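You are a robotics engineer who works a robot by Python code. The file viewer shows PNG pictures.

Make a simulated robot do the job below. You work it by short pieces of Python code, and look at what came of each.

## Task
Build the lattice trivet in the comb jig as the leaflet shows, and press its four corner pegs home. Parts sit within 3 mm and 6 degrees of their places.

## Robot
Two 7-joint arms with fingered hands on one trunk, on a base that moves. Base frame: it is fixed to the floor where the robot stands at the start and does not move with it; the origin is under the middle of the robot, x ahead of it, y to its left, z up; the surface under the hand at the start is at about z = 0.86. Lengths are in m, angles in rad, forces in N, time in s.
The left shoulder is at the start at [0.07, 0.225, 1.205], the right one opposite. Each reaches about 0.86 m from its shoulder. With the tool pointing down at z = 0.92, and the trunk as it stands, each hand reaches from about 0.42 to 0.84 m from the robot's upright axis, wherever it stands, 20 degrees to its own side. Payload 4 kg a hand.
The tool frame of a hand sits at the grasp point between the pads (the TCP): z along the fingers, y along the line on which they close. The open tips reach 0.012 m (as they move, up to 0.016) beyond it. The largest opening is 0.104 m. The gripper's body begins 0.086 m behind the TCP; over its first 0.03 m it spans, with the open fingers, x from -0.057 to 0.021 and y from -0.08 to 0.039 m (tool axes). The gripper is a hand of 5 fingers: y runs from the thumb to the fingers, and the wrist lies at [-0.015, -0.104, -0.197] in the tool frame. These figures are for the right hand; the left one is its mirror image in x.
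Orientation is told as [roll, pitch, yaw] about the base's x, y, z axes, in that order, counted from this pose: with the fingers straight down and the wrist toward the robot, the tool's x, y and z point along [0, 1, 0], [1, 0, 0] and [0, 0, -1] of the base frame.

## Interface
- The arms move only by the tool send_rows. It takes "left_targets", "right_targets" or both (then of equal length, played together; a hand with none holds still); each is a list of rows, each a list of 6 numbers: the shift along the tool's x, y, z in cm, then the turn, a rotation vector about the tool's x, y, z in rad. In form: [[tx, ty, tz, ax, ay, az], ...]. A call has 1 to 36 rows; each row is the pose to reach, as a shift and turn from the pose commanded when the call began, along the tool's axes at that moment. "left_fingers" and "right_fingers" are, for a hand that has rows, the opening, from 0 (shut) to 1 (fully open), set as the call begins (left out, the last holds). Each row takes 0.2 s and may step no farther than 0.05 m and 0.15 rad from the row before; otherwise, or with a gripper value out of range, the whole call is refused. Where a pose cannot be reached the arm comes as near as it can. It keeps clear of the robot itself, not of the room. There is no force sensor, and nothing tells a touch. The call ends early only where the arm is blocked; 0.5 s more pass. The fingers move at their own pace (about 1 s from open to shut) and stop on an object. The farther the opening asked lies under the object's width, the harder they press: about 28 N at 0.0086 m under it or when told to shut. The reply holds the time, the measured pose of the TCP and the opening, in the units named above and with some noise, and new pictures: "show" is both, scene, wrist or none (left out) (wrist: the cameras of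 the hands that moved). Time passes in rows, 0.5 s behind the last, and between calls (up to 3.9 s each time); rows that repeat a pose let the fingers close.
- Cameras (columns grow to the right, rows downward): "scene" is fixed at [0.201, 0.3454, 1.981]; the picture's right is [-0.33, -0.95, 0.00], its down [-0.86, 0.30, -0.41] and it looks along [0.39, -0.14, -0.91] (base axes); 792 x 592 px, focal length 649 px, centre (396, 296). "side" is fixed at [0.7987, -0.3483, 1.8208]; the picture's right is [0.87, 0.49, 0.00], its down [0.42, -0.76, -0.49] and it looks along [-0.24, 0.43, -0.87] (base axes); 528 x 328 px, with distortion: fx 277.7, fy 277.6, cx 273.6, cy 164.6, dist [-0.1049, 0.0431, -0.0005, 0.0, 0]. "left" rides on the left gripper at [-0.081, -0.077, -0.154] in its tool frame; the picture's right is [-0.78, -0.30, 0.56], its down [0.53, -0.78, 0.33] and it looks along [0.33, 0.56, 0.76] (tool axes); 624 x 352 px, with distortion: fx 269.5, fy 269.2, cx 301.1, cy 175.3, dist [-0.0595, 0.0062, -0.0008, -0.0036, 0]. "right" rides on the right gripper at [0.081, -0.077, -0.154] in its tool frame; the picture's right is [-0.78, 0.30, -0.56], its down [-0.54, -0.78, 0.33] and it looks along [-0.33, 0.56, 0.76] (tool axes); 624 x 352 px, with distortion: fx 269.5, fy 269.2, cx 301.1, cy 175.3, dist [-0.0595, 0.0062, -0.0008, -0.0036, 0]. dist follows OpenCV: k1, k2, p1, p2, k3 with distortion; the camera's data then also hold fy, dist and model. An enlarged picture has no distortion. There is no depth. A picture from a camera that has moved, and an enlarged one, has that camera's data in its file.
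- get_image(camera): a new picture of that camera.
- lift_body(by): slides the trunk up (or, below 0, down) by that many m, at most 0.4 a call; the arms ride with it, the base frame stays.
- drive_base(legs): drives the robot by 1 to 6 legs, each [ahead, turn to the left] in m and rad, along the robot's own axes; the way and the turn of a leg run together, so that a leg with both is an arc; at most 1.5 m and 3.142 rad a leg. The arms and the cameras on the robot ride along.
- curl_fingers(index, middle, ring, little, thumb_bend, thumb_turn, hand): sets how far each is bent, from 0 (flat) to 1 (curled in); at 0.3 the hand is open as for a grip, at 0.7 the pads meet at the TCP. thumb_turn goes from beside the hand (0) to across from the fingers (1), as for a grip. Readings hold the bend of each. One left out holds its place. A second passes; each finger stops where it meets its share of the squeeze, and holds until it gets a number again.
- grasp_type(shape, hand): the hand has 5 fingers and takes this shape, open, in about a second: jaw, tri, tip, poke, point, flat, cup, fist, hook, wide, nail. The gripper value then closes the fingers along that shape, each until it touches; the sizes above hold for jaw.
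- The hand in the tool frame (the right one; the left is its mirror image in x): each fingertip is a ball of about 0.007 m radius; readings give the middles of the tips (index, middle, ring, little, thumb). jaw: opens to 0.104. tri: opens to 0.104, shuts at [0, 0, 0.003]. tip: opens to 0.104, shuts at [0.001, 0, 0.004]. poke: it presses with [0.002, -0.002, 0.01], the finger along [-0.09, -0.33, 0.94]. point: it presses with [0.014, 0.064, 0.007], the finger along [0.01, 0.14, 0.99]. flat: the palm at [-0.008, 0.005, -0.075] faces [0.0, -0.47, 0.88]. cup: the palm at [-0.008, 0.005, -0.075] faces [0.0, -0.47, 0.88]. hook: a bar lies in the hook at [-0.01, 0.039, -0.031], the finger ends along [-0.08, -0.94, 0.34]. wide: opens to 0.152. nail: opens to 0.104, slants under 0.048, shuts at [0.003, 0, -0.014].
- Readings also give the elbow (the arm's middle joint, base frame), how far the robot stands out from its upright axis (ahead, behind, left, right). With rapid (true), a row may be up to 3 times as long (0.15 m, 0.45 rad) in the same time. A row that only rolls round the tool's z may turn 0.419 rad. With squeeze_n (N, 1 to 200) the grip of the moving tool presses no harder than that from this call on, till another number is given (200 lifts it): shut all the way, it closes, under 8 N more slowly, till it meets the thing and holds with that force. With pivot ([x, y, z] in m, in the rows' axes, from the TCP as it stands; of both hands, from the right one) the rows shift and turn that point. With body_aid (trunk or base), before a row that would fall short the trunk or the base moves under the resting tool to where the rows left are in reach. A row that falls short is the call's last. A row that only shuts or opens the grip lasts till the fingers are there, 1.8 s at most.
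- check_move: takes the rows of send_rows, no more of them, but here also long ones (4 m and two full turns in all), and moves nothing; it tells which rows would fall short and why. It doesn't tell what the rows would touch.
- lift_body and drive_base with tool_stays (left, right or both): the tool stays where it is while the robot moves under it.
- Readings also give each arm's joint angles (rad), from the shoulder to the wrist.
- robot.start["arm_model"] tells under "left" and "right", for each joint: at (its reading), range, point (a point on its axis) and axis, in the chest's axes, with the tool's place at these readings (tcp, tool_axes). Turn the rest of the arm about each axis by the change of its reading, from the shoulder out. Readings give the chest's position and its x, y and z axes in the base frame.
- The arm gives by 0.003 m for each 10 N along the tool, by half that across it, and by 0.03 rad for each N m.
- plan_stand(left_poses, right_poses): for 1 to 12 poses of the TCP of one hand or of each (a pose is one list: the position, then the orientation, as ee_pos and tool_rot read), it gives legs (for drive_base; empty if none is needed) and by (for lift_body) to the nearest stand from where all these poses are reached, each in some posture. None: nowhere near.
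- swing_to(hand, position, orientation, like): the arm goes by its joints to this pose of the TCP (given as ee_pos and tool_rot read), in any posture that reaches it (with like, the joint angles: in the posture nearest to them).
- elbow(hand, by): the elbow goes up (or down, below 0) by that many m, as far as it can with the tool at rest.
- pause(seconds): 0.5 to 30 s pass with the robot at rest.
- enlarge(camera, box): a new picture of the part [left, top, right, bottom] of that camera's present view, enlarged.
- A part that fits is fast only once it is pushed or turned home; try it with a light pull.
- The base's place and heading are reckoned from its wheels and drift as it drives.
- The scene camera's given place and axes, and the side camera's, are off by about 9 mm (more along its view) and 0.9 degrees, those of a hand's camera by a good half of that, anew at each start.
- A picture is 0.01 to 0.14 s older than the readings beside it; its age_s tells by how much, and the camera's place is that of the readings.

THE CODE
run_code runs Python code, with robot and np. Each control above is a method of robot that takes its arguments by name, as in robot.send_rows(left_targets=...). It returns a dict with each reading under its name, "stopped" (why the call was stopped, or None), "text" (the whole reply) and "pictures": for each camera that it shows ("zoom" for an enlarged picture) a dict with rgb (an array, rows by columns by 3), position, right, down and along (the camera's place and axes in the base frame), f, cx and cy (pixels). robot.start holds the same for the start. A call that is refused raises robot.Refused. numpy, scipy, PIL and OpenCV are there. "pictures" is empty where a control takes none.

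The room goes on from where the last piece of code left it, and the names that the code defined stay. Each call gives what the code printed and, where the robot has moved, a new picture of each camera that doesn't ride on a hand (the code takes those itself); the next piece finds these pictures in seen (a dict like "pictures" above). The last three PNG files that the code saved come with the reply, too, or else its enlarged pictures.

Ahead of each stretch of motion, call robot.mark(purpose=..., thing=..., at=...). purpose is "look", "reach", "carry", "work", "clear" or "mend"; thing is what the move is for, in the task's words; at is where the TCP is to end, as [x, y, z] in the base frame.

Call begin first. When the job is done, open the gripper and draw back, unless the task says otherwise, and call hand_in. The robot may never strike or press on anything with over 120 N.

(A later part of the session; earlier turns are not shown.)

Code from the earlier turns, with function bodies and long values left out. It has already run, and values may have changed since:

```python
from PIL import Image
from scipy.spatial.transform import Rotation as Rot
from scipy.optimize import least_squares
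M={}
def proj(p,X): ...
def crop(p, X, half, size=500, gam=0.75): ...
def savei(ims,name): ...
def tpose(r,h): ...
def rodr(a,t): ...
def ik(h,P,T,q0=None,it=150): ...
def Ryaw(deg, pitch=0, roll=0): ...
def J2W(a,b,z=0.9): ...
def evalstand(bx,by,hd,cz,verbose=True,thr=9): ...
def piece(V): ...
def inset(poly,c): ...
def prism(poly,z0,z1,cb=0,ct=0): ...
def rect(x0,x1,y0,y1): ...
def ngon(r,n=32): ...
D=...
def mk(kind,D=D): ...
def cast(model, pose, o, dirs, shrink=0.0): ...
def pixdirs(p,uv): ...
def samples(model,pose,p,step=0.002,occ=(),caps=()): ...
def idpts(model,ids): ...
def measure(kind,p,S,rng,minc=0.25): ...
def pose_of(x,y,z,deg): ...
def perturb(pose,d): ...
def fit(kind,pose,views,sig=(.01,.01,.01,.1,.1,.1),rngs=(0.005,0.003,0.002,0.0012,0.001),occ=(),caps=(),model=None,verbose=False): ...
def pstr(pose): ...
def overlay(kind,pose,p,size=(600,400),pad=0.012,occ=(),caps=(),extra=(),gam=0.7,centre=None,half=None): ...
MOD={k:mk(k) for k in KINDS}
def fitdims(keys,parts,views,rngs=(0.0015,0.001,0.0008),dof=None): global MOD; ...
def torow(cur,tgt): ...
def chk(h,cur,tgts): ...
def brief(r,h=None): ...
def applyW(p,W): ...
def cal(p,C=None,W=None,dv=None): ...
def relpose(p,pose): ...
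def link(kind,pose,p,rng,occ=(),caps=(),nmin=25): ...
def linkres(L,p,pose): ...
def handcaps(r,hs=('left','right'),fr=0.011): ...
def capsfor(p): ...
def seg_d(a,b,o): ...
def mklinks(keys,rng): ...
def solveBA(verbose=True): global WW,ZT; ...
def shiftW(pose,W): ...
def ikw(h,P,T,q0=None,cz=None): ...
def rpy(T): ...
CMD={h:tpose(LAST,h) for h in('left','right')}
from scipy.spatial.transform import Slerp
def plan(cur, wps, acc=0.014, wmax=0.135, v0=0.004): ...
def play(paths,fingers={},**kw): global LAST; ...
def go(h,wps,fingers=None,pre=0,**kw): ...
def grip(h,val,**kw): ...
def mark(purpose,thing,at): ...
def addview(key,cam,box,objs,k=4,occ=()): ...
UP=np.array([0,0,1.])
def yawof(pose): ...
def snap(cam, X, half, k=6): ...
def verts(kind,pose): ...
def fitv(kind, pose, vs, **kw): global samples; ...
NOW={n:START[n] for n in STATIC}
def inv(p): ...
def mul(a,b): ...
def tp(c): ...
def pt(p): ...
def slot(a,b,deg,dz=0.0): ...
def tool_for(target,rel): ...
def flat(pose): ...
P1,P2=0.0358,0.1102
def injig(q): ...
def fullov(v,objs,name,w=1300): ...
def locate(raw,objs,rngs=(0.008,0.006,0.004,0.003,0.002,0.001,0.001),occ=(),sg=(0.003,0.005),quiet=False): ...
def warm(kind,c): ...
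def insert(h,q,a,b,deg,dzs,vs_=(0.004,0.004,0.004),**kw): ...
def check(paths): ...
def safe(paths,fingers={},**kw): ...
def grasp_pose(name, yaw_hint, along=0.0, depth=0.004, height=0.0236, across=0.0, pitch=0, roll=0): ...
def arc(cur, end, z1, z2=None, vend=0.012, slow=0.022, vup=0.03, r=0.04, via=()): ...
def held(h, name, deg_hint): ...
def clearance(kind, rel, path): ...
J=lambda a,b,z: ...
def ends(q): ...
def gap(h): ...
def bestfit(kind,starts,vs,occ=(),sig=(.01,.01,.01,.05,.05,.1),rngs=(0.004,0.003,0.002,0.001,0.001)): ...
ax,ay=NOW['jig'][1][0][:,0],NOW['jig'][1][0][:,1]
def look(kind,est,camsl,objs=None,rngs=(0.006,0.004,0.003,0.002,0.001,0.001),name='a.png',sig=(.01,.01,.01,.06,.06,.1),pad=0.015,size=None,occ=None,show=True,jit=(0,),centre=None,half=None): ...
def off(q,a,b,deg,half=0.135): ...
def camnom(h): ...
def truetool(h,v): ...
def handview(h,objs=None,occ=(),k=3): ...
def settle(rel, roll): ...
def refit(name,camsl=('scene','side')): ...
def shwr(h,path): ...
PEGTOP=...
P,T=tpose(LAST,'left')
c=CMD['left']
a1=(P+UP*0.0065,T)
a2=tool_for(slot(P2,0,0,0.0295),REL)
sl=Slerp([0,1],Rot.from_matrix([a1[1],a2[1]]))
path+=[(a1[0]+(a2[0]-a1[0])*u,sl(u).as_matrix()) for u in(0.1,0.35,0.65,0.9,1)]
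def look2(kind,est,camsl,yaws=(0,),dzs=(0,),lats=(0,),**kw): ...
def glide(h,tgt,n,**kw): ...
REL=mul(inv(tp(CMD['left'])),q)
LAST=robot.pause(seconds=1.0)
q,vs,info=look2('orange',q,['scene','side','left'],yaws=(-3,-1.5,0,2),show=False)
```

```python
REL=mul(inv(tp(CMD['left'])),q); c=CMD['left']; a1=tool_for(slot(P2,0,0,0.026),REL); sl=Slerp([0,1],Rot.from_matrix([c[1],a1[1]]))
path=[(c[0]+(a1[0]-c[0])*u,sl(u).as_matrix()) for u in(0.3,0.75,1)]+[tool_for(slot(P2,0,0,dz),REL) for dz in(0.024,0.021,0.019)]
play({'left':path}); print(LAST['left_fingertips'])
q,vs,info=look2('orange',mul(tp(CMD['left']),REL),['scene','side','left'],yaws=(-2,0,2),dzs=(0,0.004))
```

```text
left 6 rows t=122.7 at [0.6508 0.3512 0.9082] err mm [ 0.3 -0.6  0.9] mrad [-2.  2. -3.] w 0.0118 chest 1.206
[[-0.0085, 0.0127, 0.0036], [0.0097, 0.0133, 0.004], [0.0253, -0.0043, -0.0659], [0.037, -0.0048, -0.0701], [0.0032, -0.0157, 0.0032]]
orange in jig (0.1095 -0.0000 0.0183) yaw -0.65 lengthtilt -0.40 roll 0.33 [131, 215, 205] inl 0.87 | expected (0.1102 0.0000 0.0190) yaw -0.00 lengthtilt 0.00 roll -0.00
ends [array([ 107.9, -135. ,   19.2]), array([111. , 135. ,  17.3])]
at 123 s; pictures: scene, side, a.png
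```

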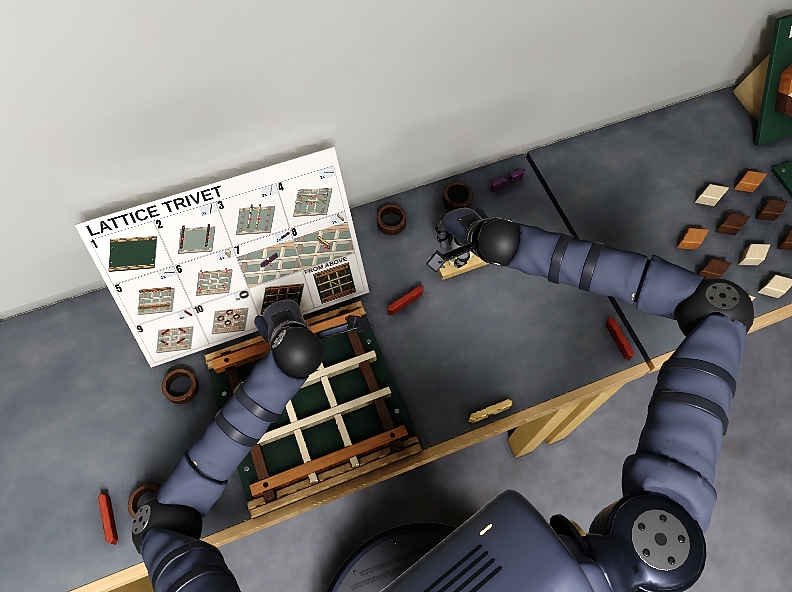

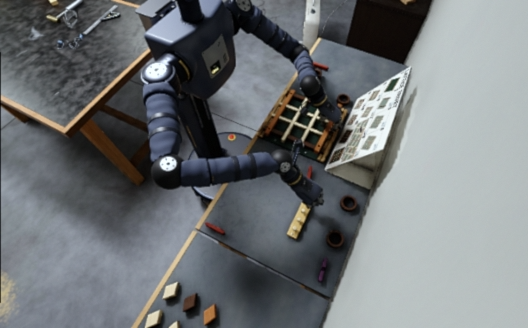

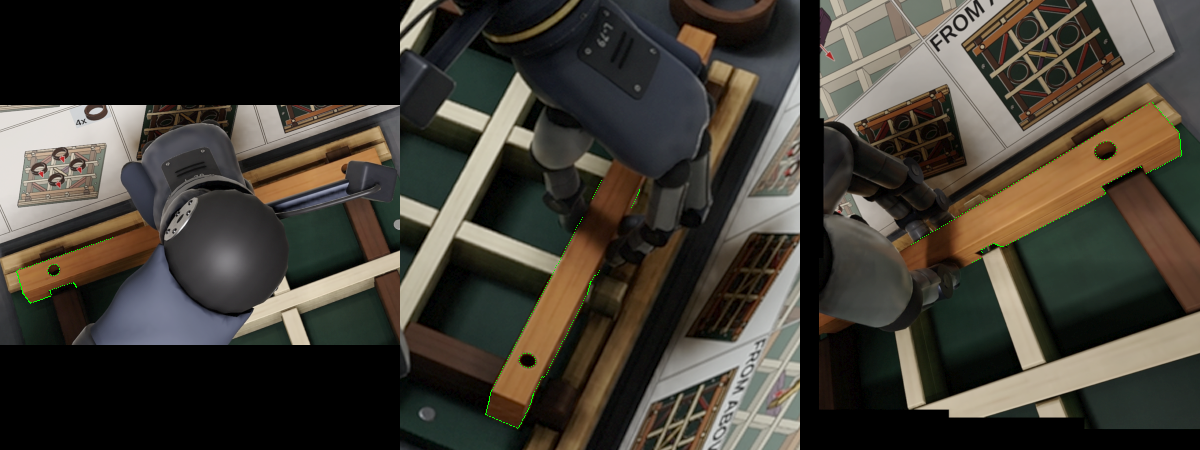

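```python
REL=mul(inv(tp(CMD['left'])),q); glide('left',tool_for(slot(P2,0,0,0.014),REL),3)
q,vs,info=look2('orange',mul(tp(CMD['left']),REL),['scene','side','left'],yaws=(-1.5,0,1.5))
def zerr(h): return LAST[h+'_ee_pos'][2]-CMD[h][0][2]
print('off',off(q,P2,0,0),info['inl'],zerr('left'))
if off(q,P2,0,0)<0.0012 and info['inl']>0.85 and zerr('left')<0.002:
    r,REL=insert('left',q,P2,0,0,(0.0128,0.007),(0.0015,0.002))
    q,vs,info=look2('orange',mul(tp(CMD['left']),REL),['scene','side','left'],yaws=(-1.5,0,1.5),dzs=(0,0.004),name='b.png')
```

```text
left 3 rows t=123.8 at [0.6499 0.3526 0.9035] err mm [-1.4  0.8  0.6] mrad [-3.  4. -3.] w 0.0118 chest 1.205
orange in jig (0.1093 0.0004 0.0149) yaw -0.19 lengthtilt 0.10 roll -0.02 [126, 214, 198] inl 0.82 | expected (0.1102 0.0000 0.0140) yaw -0.00 lengthtilt 0.00 roll 0.00
ends [array([ 108.9, -134.6,   14.6]), array([109.8, 135.4,  15.1])]
off 0.0013174276639372237 0.8197026022304833 0.0005675707155871068
at 124 s; pictures: scene, side, a.png
```

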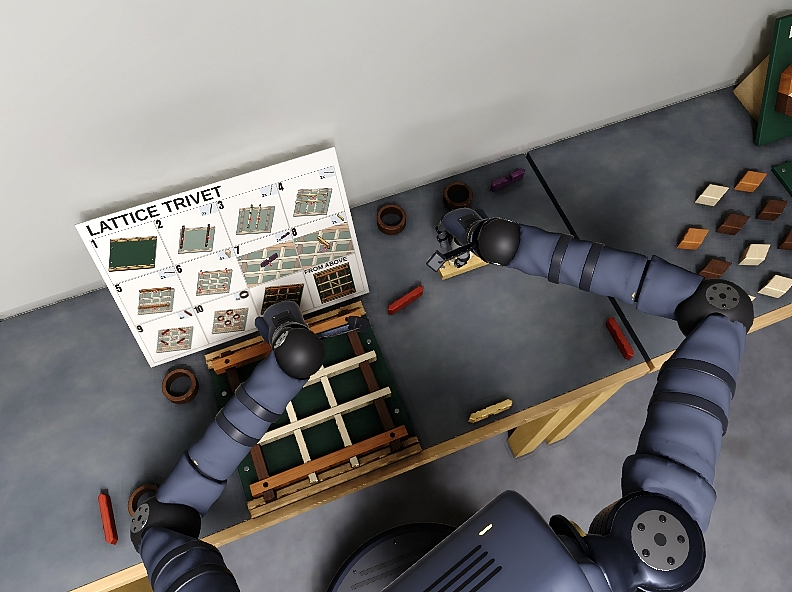

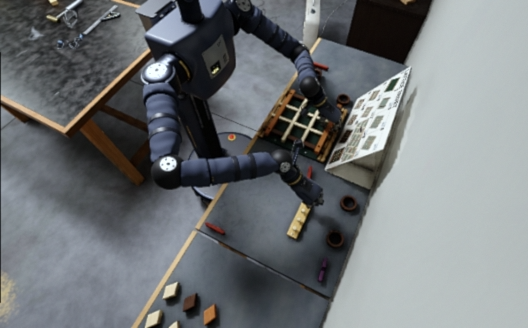

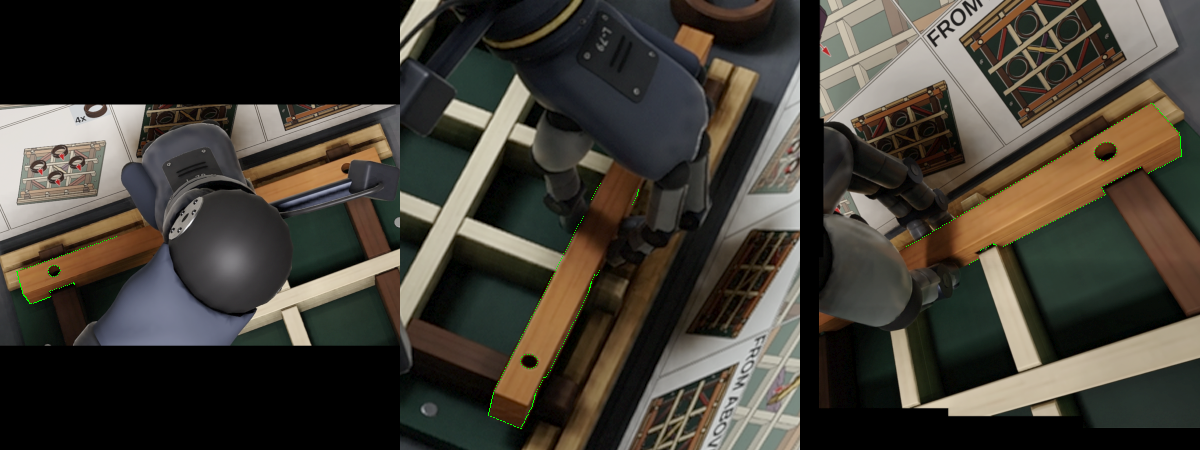

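```python
r,REL=insert('left',q,P2,0,0,(0.0135,0.007),(0.0012,0.002))
q,vs,info=look2('orange',mul(tp(CMD['left']),REL),['scene','side','left'],yaws=(-1.5,0,1.5),dzs=(0,0.004),name='b.png')
```

```text
left 5 rows t=125.0 at [0.6518 0.3524 0.9013] err mm [-0.4  0.9  6.2] mrad [-2. -3.  1.] w 0.0119 chest 1.204
orange in jig (0.1113 -0.0001 0.0129) yaw -1.81 lengthtilt 0.34 roll -0.26 [140, 210, 203] inl 0.85 | expected (0.1102 0.0000 0.0070) yaw -0.00 lengthtilt 0.00 roll 0.00
ends [array([ 107. , -135. ,   12.2]), array([115.5, 134.8,  13.7])]
at 125 s; pictures: scene, side, b.png
```

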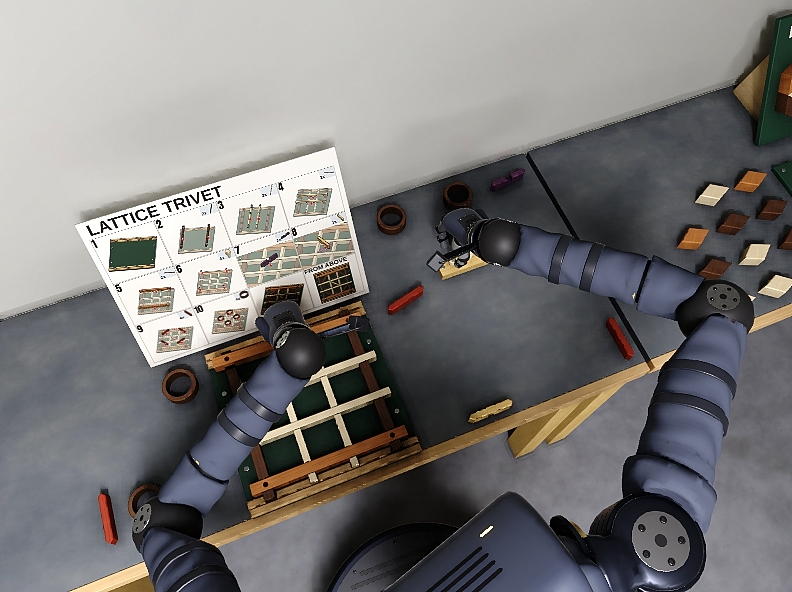

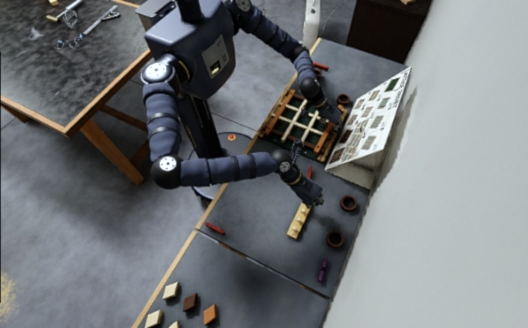

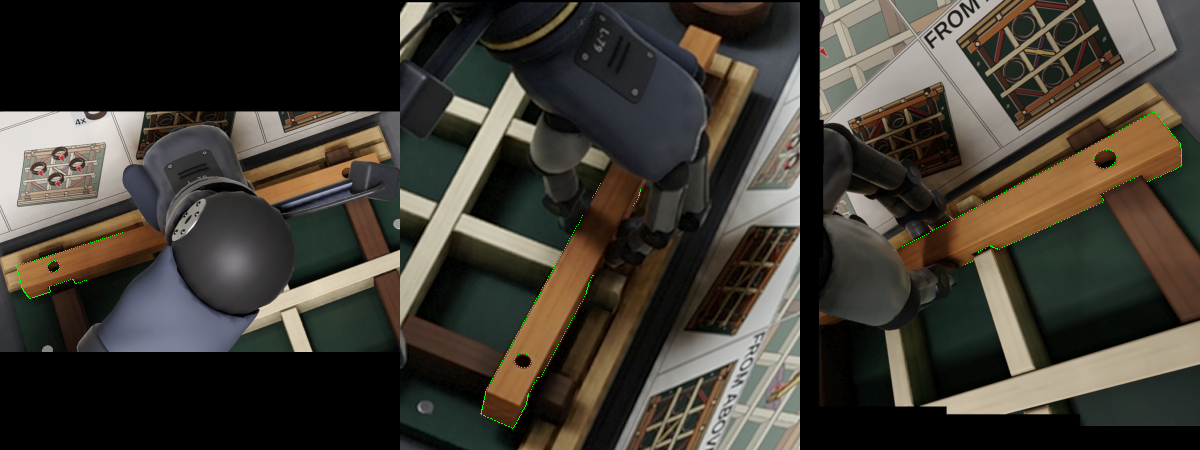

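```python
P,T=tpose(LAST,'left'); print(LAST['left_fingertips'])
for t in np.array(LAST['left_fingertips'])[[0,1,4]]: print((injig((np.eye(3),P+T@t))[1]*1000).round(1))
zs=cal(snap('side',J(0.12,-0.02,0.02),0.03)); m=snap('left',J(0.115,-0.036,0.024),0.025); m['dv']=vs[2]['dv']; zl_=cal(m)
m=snap('left',J(0.11,-0.11,0.02),0.025); m['dv']=vs[2]['dv']; zl2=cal(m)
savei([[crop(zs,J(0.12,-0.02,0.02),0.035,600,0.5),crop(zl_,J(0.115,-0.03,0.024),0.03,600,0.5)],[crop(zl2,J(0.11,-0.11,0.02),0.03,600,0.5),crop(vs[0],J(0.11,0.11,0.02),0.03,600,0.5)]],'a.png')
```

```text
[[-0.0084, 0.0114, 0.003], [0.0085, 0.0131, 0.0034], [0.0253, -0.0043, -0.0659], [0.037, -0.0048, -0.0701], [0.0043, -0.0147, 0.0032]]
[125.5 -19.2  21.7]
[126.2  -2.2  21.9]
[98.7 -8.  21.5]
at 125 s; pictures: a.png
```

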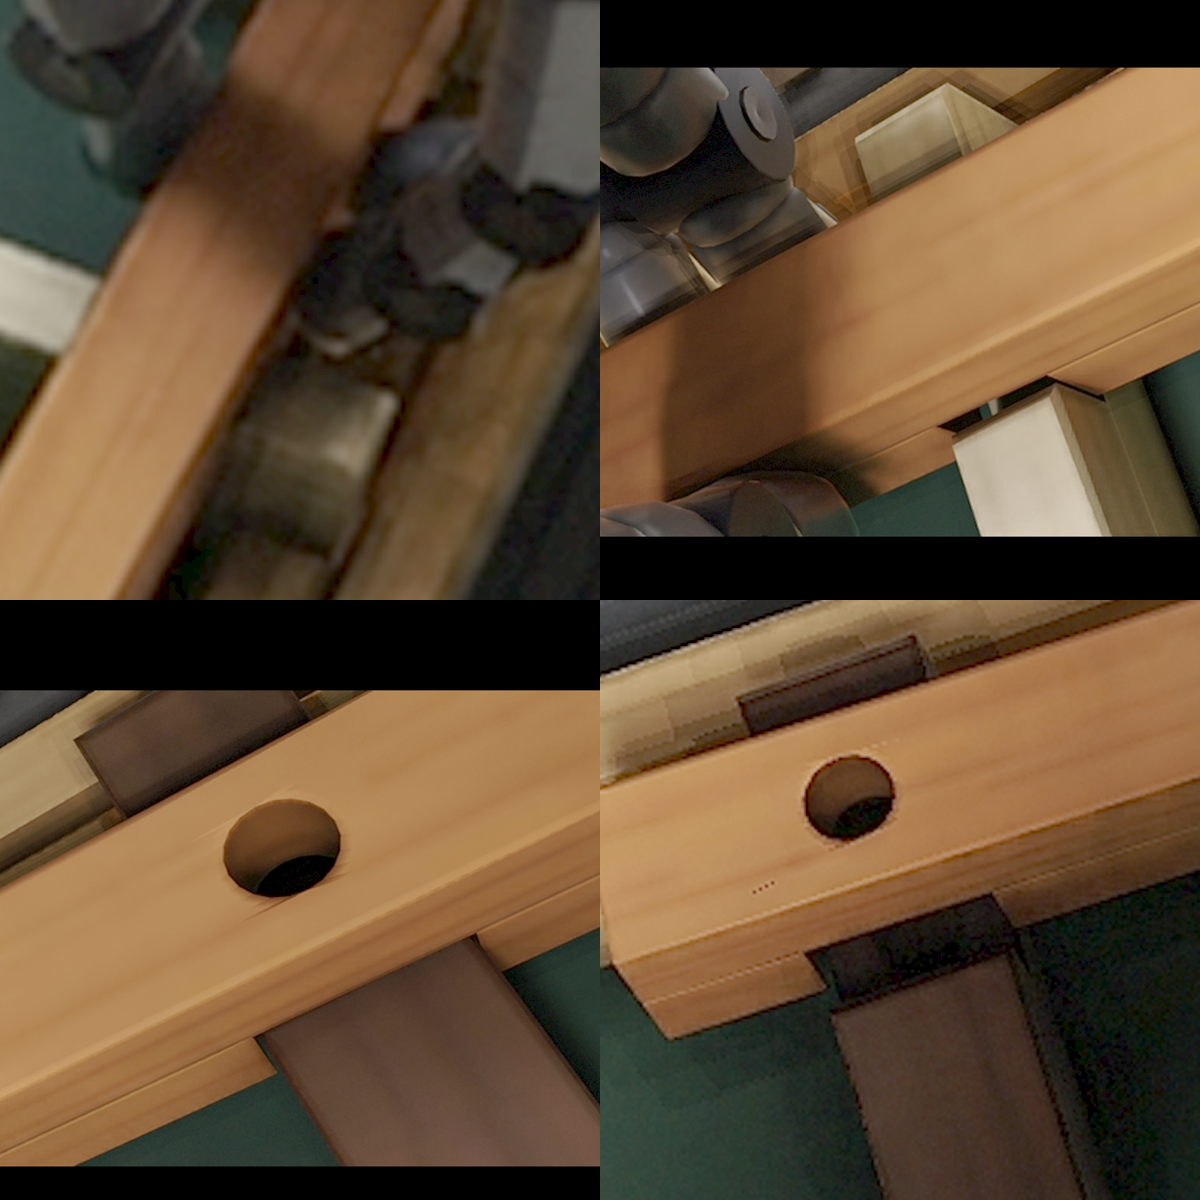

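```python
c=CMD['left']; glide('left',(c[0]+UP*0.0052-ax*0.0003,c[1]),2); print(LAST['left_fingertips'])
q,vs,info=look2('orange',q,['scene','side','left'],yaws=(-1.5,0,1.5),dzs=(0,-0.003),name='b.png')
```

```text
left 2 rows t=125.5 at [0.6517 0.3524 0.9018] err mm [-0.2  0.9  1.5] mrad [-0.  2.  2.] w 0.0119 chest 1.204
[[-0.0084, 0.0114, 0.003], [0.0085, 0.0131, 0.0034], [0.0253, -0.0043, -0.0659], [0.037, -0.0048, -0.0701], [0.0043, -0.0147, 0.0032]]
orange in jig (0.1111 -0.0001 0.0131) yaw -1.84 lengthtilt 0.37 roll -0.29 [140, 209, 197] inl 0.87 | expected (0.1113 -0.0001 0.0129) yaw -1.81 lengthtilt 0.34 roll -0.26
ends [array([ 106.7, -135. ,   12.2]), array([115.4, 134.9,  14. ])]
at 126 s; pictures: scene, side, b.png
```

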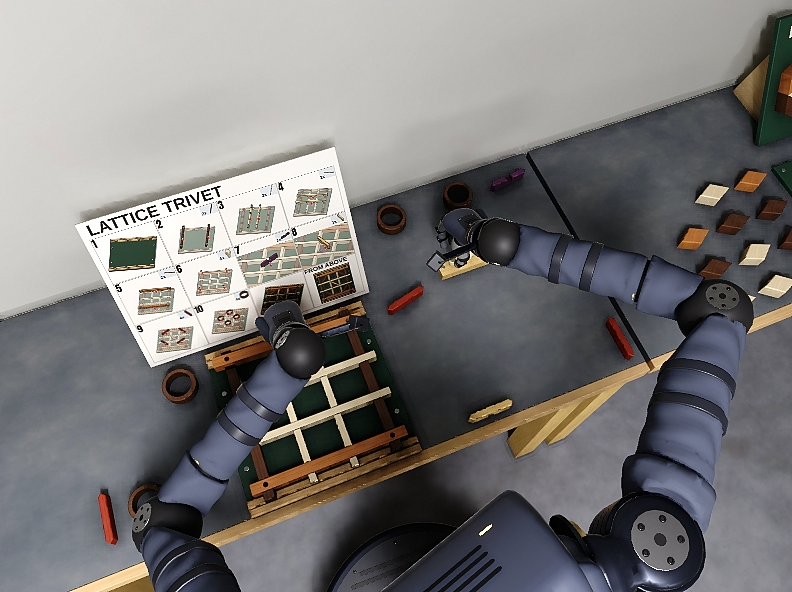

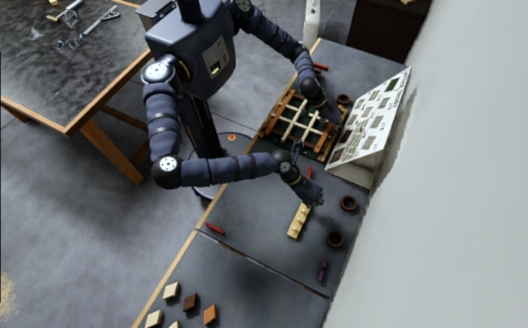

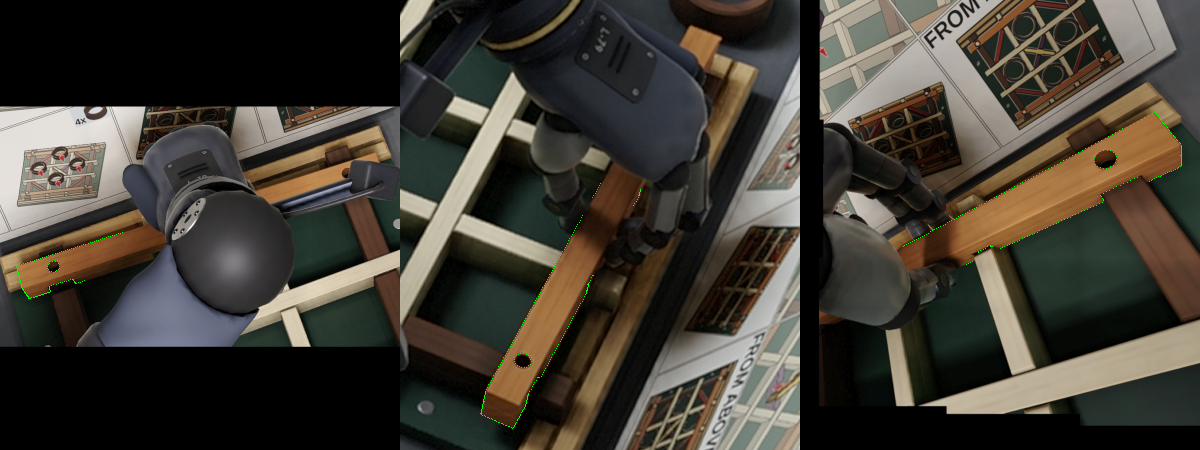

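```python
jy=yawof(NOW['jig'][1]); G=(J(P2+0.0009,0,0.012+0.0236-0.0025),Ryaw(jy))
mark('mend','second orange slat',G[0])
c=CMD['left']; play({'left':[c]+plan(c,[(G[0],G[1],0.005)],wmax=0.135)},{'left':0.28}); print(LAST['left_fingertips'])
q,vs,info=look2('orange',q,['scene','side','left'],yaws=(-1.5,0,1.5),dzs=(0,-0.003),show=False)
grip('left',0.0,squeeze_n=14); print(LAST['left_fingertips'])
q,vs,info=look2('orange',q,['scene','side','left'],yaws=(-1.5,0,1.5,3),dzs=(0,-0.003),name='b.png')
```

```text
left 5 rows t=127.7 at [0.6474 0.3642 0.9089] err mm [-1.5  0.3 -0.7] mrad [8. 4. 5.] w 0.0305 chest 1.204
[[-0.0089, 0.0215, 0.004], [0.009, 0.0222, 0.0046], [0.0252, -0.0065, -0.0557], [0.0369, -0.0077, -0.0621], [-0.0002, -0.023, 0.0035]]
orange in jig (0.1110 -0.0001 0.0126) yaw -2.05 lengthtilt 0.09 roll -0.35 [149, 243, 216] inl 0.84 | expected (0.1111 -0.0001 0.0131) yaw -1.84 lengthtilt 0.37 roll -0.29
ends [array([ 106.1, -135. ,   12.4]), array([115.8, 134.8,  12.8])]
left 1 rows t=129.4 at [0.6475 0.364  0.9086] err mm [-1.4  0.1 -1. ] mrad [8. 3. 5.] w 0.0160 chest 1.204
[[-0.01, 0.0133, 0.0042], [0.0077, 0.0157, 0.0028], [0.0236, -0.0064, -0.0609], [0.0356, -0.0082, -0.0665], [0.0004, -0.0138, 0.0019]]
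orange in jig (0.1092 -0.0001 0.0133) yaw -1.38 lengthtilt 0.27 roll 1.17 [144, 222, 202] inl 0.84 | expected (0.1110 -0.0001 0.0126) yaw -2.05 lengthtilt 0.09 roll -0.35
ends [array([ 105.9, -135. ,   12.7]), array([112.4, 134.9,  13.9])]
at 129 s; pictures: scene, side, b.png
```

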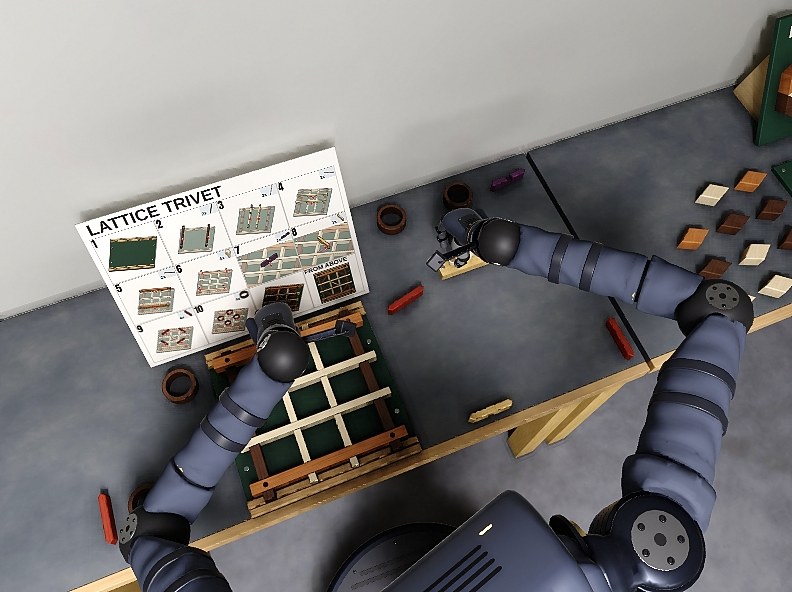

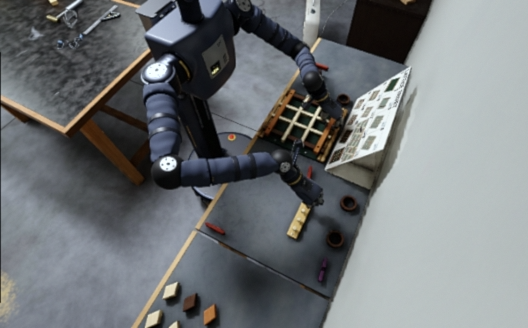

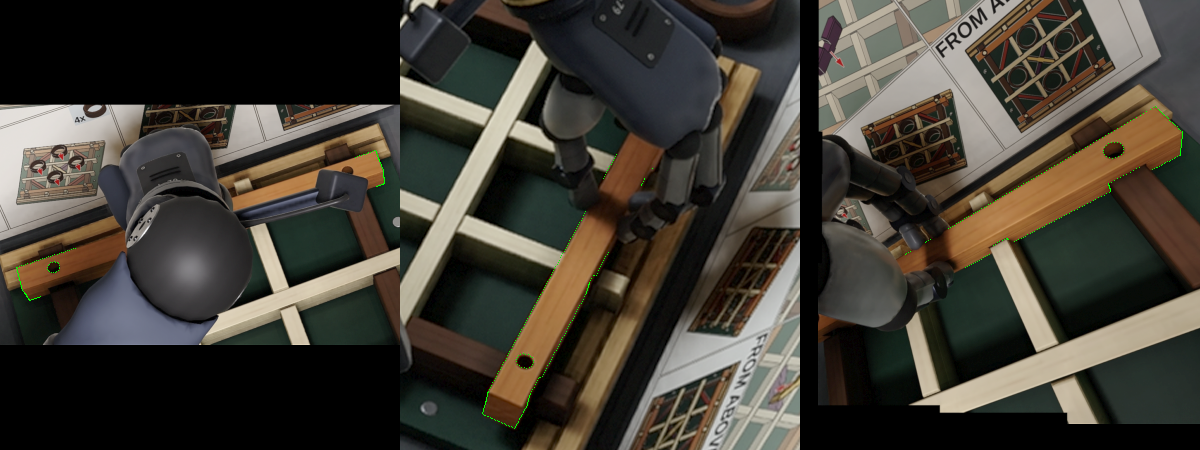

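```python
REL=mul(inv(tp(CMD['left'])),q); glide('left',tool_for(slot(P2,0,0,0.0138),REL),3); print(LAST['left_fingertips'])
q,vs,info=look2('orange',mul(tp(CMD['left']),REL),['scene','side','left'],yaws=(-1.5,0,1.5),dzs=(0,-0.003),name='b.png')
```

```text
left 3 rows t=130.4 at [0.6492 0.3646 0.9089] err mm [-0.3  0.5 -1.2] mrad [ 4.  5. -4.] w 0.0160 chest 1.204
[[-0.01, 0.0133, 0.0042], [0.0077, 0.0157, 0.0028], [0.0247, -0.0061, -0.065], [0.037, -0.0059, -0.0696], [0.0004, -0.0138, 0.0019]]
orange in jig (0.1106 -0.0004 0.0141) yaw -0.44 lengthtilt 0.06 roll -0.46 [154, 219, 213] inl 0.88 | expected (0.1102 0.0000 0.0138) yaw -0.00 lengthtilt 0.00 roll 0.00
ends [array([ 109.6, -135.4,   13.9]), array([111.7, 134.6,  14.2])]
at 130 s; pictures: scene, side, b.png
```

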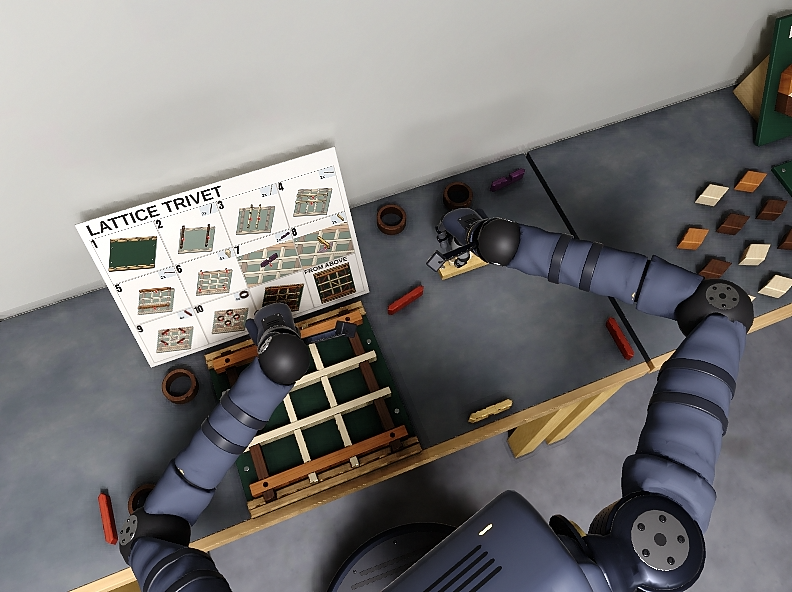

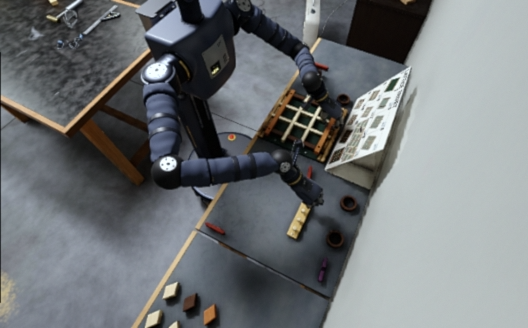

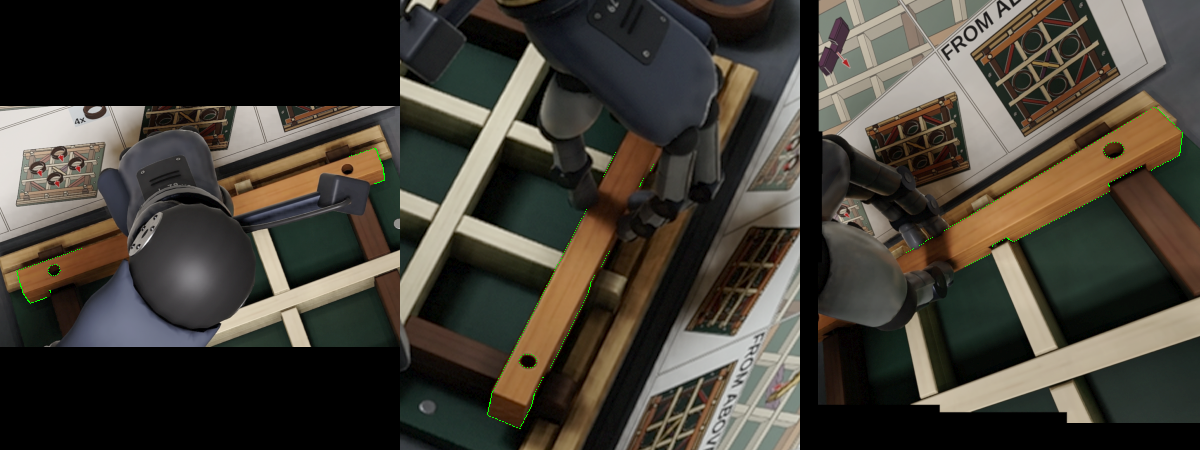

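```python
REL=mul(inv(tp(CMD['left'])),q)
play({'left':[tool_for(slot(P2,0,y,dz),REL) for y,dz in((-0.05,0.0135),(0.0,0.0122),(0.1,0.011),(0.15,0.0095))]})
q,vs,info=look2('orange',mul(tp(CMD['left']),REL),['scene','side','left'],yaws=(-1.5,0,1.5),dzs=(0,0.003),name='a.png')
if injig(q)[1][2]<0.0108 and info['inl']>0.8:
    c=CMD['left']; dz=injig(q)[1][2]; go('left',[(c[0]-UP*(dz+0.0003),c[1],0.0035)])
    q,vs,info=look2('orange',slot(P2,0,0),['scene','side','left'],dzs=(0,0.003),name='b.png')
```

```text
left 4 rows t=131.7 at [0.6491 0.3651 0.9048] err mm [-0.1  0.6 -0.7] mrad [-4. -1.  1.] w 0.0160 chest 1.204
orange in jig (0.1101 -0.0001 0.0089) yaw 0.14 lengthtilt -0.17 roll -0.36 [149, 210, 198] inl 0.89 | expected (0.1102 0.0000 0.0095) yaw 0.15 lengthtilt 0.00 roll -0.00
ends [array([ 110.4, -135.1,    9.3]), array([109.8, 134.9,   8.5])]
left 3 rows t=132.6 at [0.6487 0.3645 0.8974] err mm [-0.5 -0.   1.1] mrad [-1. -2.  0.] w 0.0160 chest 1.204
orange in jig (0.1101 -0.0002 0.0013) yaw 0.13 lengthtilt 0.35 roll 0.00 [152, 196, 179] inl 0.87 | expected (0.1102 0.0000 0.0000) yaw -0.00 lengthtilt 0.00 roll 0.00
ends [array([ 110.5, -135.2,    0.5]), array([109.8, 134.8,   2.1])]
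at 133 s; pictures: scene, side, a.png, b.png
```

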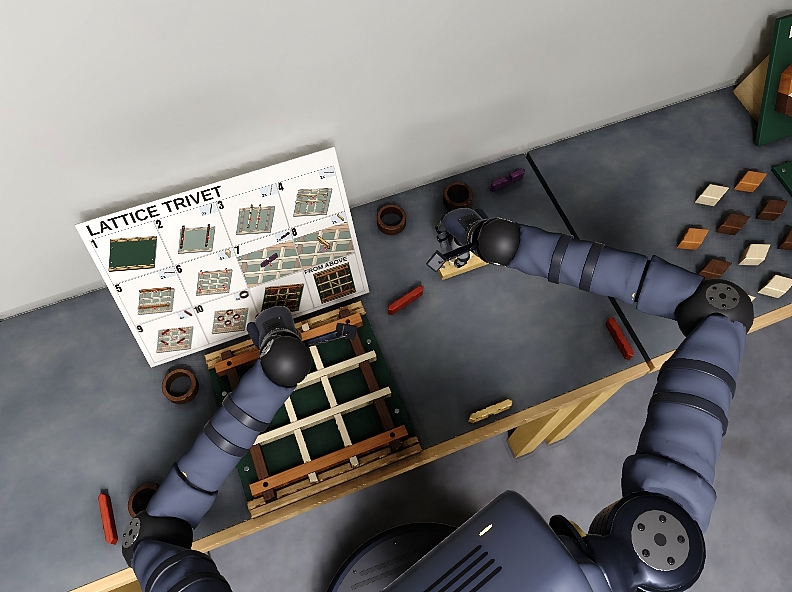

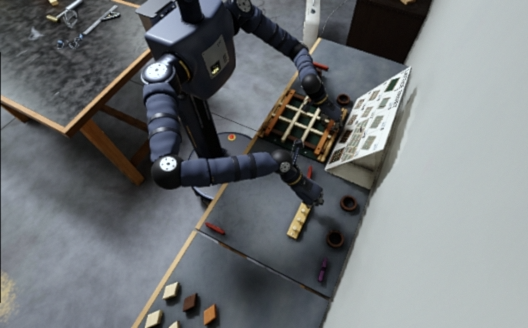

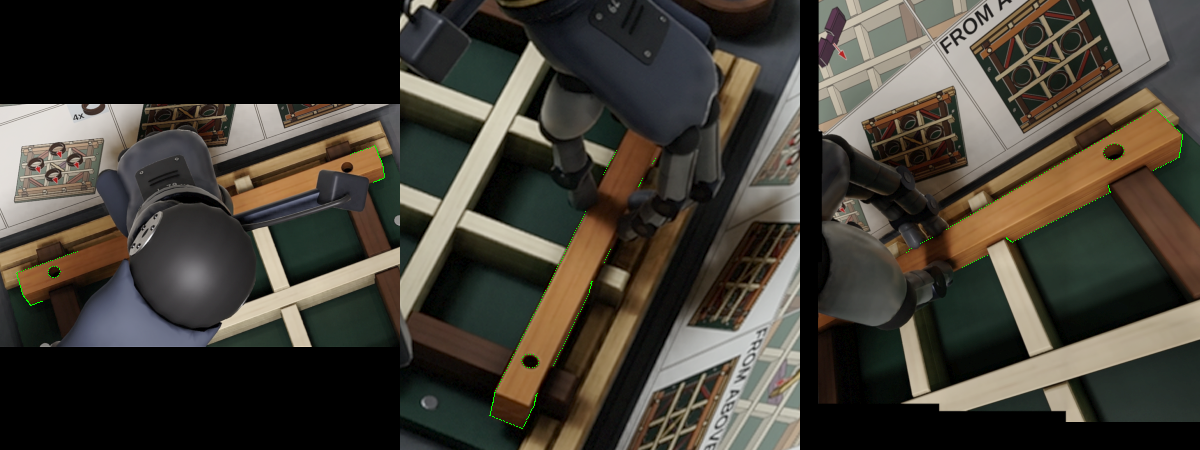

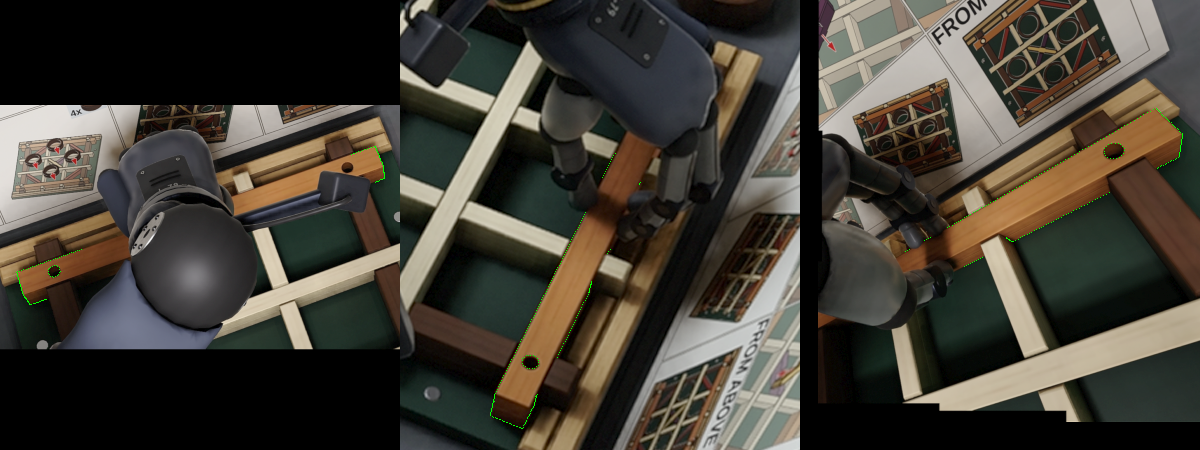

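```python
NOW['orL']=('orange',slot(P2,0,0))
PARK=(np.array([0.56,0.66,0.985]),Ryaw(-70)); mark('clear','second orange slat',PARK[0])
c=CMD['left']; safe({'left':[c]+plan(c,[(c[0]+UP*0.07-ax*0.005,c[1],0.025,0.045),(PARK[0],PARK[1],0.045)])},{'left':0.29})
def survey(names,camsl=('scene','side'),name='a.png'):
    X=np.array([J(a,b,0.012) for a in(-0.15,0.15) for b in(-0.15,0.15)]); vs=[cal(snap(c,X,0.005)) if c in('scene','side') else handview(c)[0] for c in camsl]
    for n in names:
        kind,ps=NOW[n]; occ=[(MOD[NOW[m][0]],NOW[m][1]) for m in NOW if m!=n and np.linalg.norm(NOW[m][1][1]-ps[1])<0.25]
        q,info=fitv(kind,ps,vs,occ=occ,rngs=(0.003,0.002,0.001,0.001),sig=(.005,.005,.005,.03,.03,.05 if kind!='ring' else 1e-5)); print('%-7s'%n,pstr(injig(q)),info['n'],'inl %.2f'%info['inl'])
    im=Image.fromarray(np.hstack([crop(v,J(0,0,0.012),0.2,700) for v in vs[:2]])); im.save(name); return vs
SLATS=['darkA','darkB','lightA','lightB','crossF','crossN','orR','orL']
vs=survey(SLATS)
v,TT=handview('right'); m=snap('right',PEGTOP[0],0.02); m['dv']=v['dv']; vz=cal(m)
savei([crop(vz,PEGTOP[0]-UP*0.007,0.018,600),crop(cal(snap('side',PEGTOP[1],0.03)),PEGTOP[1],0.06,600)],'b.png')
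```

```text
left 16 rows t=137.3 at [0.5587 0.6606 0.9869] err mm [-1.3  0.6  1.9] mrad [-5.  0.  1.] w 0.0307 chest 1.206
darkA   (0.0004 0.1126 -0.0004) yaw 89.95 lengthtilt -0.17 roll -5.84 [474, 204] inl 0.74
darkB   (0.0002 -0.1102 0.0002) yaw 89.95 lengthtilt 0.02 roll 0.35 [248, 219] inl 0.84
lightA  (-0.0001 -0.0359 0.0005) yaw 89.94 lengthtilt -0.09 roll 0.74 [494, 187] inl 0.91
lightB  (0.0001 0.0365 0.0001) yaw 89.94 lengthtilt -0.04 roll -0.91 [475, 187] inl 0.87
crossF  (0.0357 0.0001 0.0007) yaw 0.03 lengthtilt -0.01 roll -0.60 [342, 235] inl 0.83
crossN  (-0.0358 0.0001 0.0007) yaw 0.00 lengthtilt -0.02 roll -0.54 [340, 234] inl 0.88
orR     (-0.1103 0.0001 0.0005) yaw 0.00 lengthtilt -0.04 roll 0.04 [395, 368] inl 0.88
orL     (0.1101 -0.0003 0.0012) yaw -0.00 lengthtilt -0.01 roll 0.39 [384, 378] inl 0.89
 located right [-0.9  1.7 -0.3  0.4  1.2  1.8] [('redR1', 142, 1.0), ('ringR1', 273, 1.0)]
 tool is off its command by [-0.7 -0.   1. ] [ 0. -3. -3.]
at 137 s; pictures: scene, side, a.png, b.png
```

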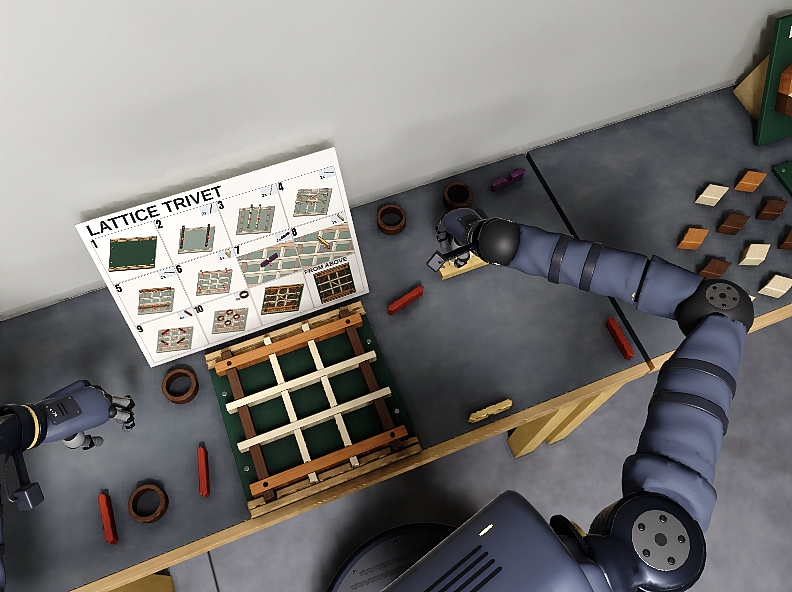

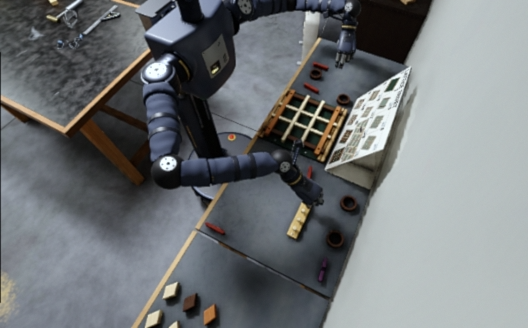

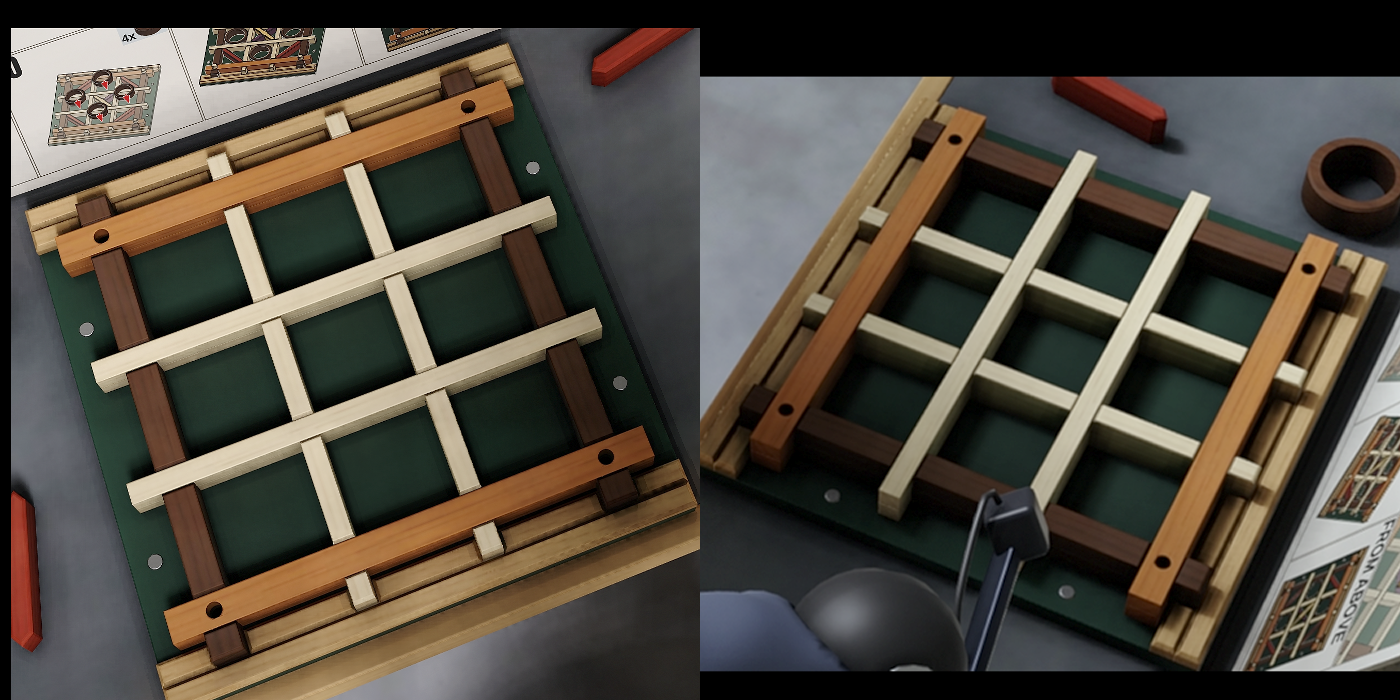

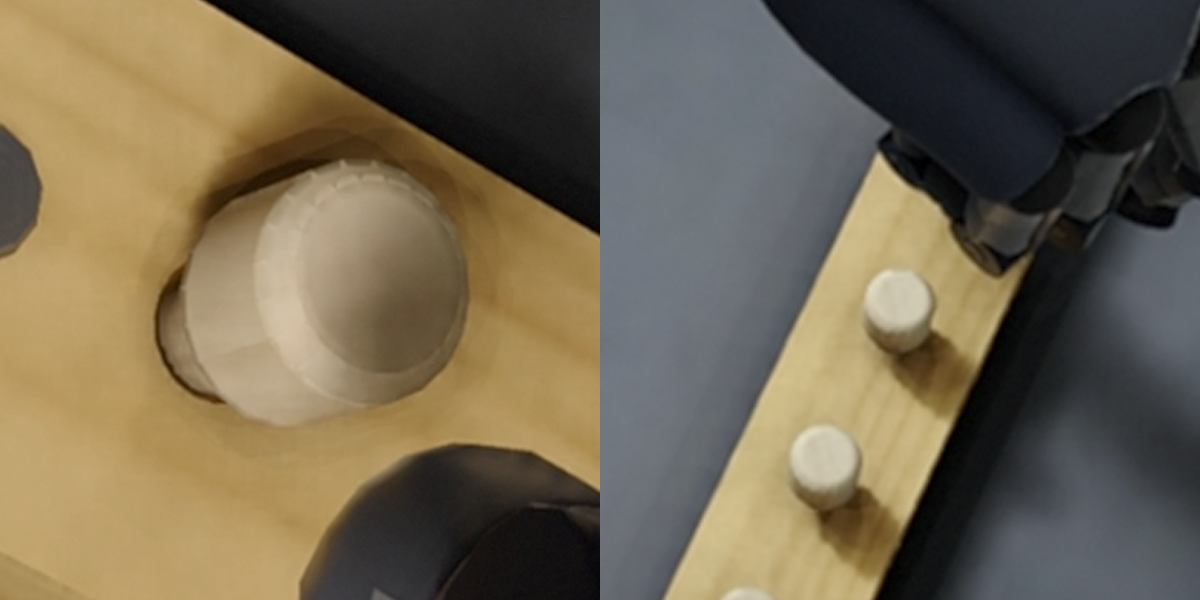

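```python
D.update(pr=0.007,ph=0.010,pc=0.0016,sr=0.004,sl=0.006,sc=0.0)
mk0=mk
def mk(kind,D=D):
    if kind!='peg': return mk0(kind,D)
    return dict(kind='peg',circ=[],P=[prism(ngon(D['pr'],20),0,D['ph'],0,D['pc']),prism(ngon(D['sr'],16),-D['sl'],0.001,D['sc'],0)])
MOD['peg']=mk('peg')
V0=[cal(M[k]) for k in('s0','d0','l0','r0','r1','r2')]; 
PEG=[pose_of(*(T-UP*0.010),0) for T in PEGTOP]
def pviews(i): return V0[:4]+([vz] if i==0 else [])
for rep in range(3):
    for i in range(4): PEG[i],info=fit('peg',PEG[i],pviews(i),sig=(.003,.003,.003,.05,.05,1e-5),rngs=(0.0015,0.001,0.0007))
    ms=[[measure('peg',p,samples(MOD['peg'],PEG[i],p),0.0008) for p in pviews(i)] for i in range(4)]; keys=['pr','ph','pc','sr','sl']
    def f(x):
        D2=dict(D); D2.update({k:D[k]+x[j] for j,k in enumerate(keys)}); md=mk('peg',D2); r=[]
        for i in range(4):
            Rm,t=perturb(PEG[i],np.r_[x[5+3*i:8+3*i],0,0,0])
            for p,m in zip(pviews(i),ms[i]):
                k=m['ok']; r.append(((proj(p,idpts(md,m['ids'][k])@Rm.T+t)-m['m'][k])*m['n'][k]).sum(1)/m['ppm'][k]/0.00015)
        return np.r_[np.concatenate(r),x/0.001]
    x=least_squares(f,np.zeros(17),loss='cauchy',x_scale=1e-4,diff_step=None,max_nfev=8,jac=lambda x:np.array([(f(x+np.eye(17)[k]*2e-5)-f(x))/2e-5 for k in range(17)]).T).x
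    for j,k in enumerate(keys): D[k]+=x[j]
    for i in range(4): PEG[i]=perturb(PEG[i],np.r_[x[5+3*i:8+3*i],0,0,0])
    MOD['peg']=mk('peg'); print({k:round(float(D[k])*1000,2) for k in keys})
for p in PEG: print(pstr(p))
savei([[overlay('peg',PEG[i],v,(240,240),pad=0.002) for v in V0[:4]+[vz if i==0 else V0[5]]] for i in(0,1,3)],'a.png')
```

```text
{'pr': 6.88, 'ph': 10.31, 'pc': 1.29, 'sr': 4.6, 'sl': 4.43}
{'pr': 6.84, 'ph': 10.43, 'pc': 1.17, 'sr': 5.27, 'sl': 2.8}
{'pr': 6.83, 'ph': 10.43, 'pc': 1.17, 'sr': 7.16, 'sl': -0.71}
(0.7109 0.0275 0.8891) yaw -0.02 lengthtilt -1.32 roll -1.12
(0.7124 -0.0082 0.8892) yaw -0.03 lengthtilt -1.28 roll -1.33
(0.7141 -0.0439 0.8890) yaw -0.02 lengthtilt -1.29 roll -2.09
(0.7155 -0.0795 0.8891) yaw -0.02 lengthtilt -0.40 roll -2.36
at 137 s; pictures: a.png
```

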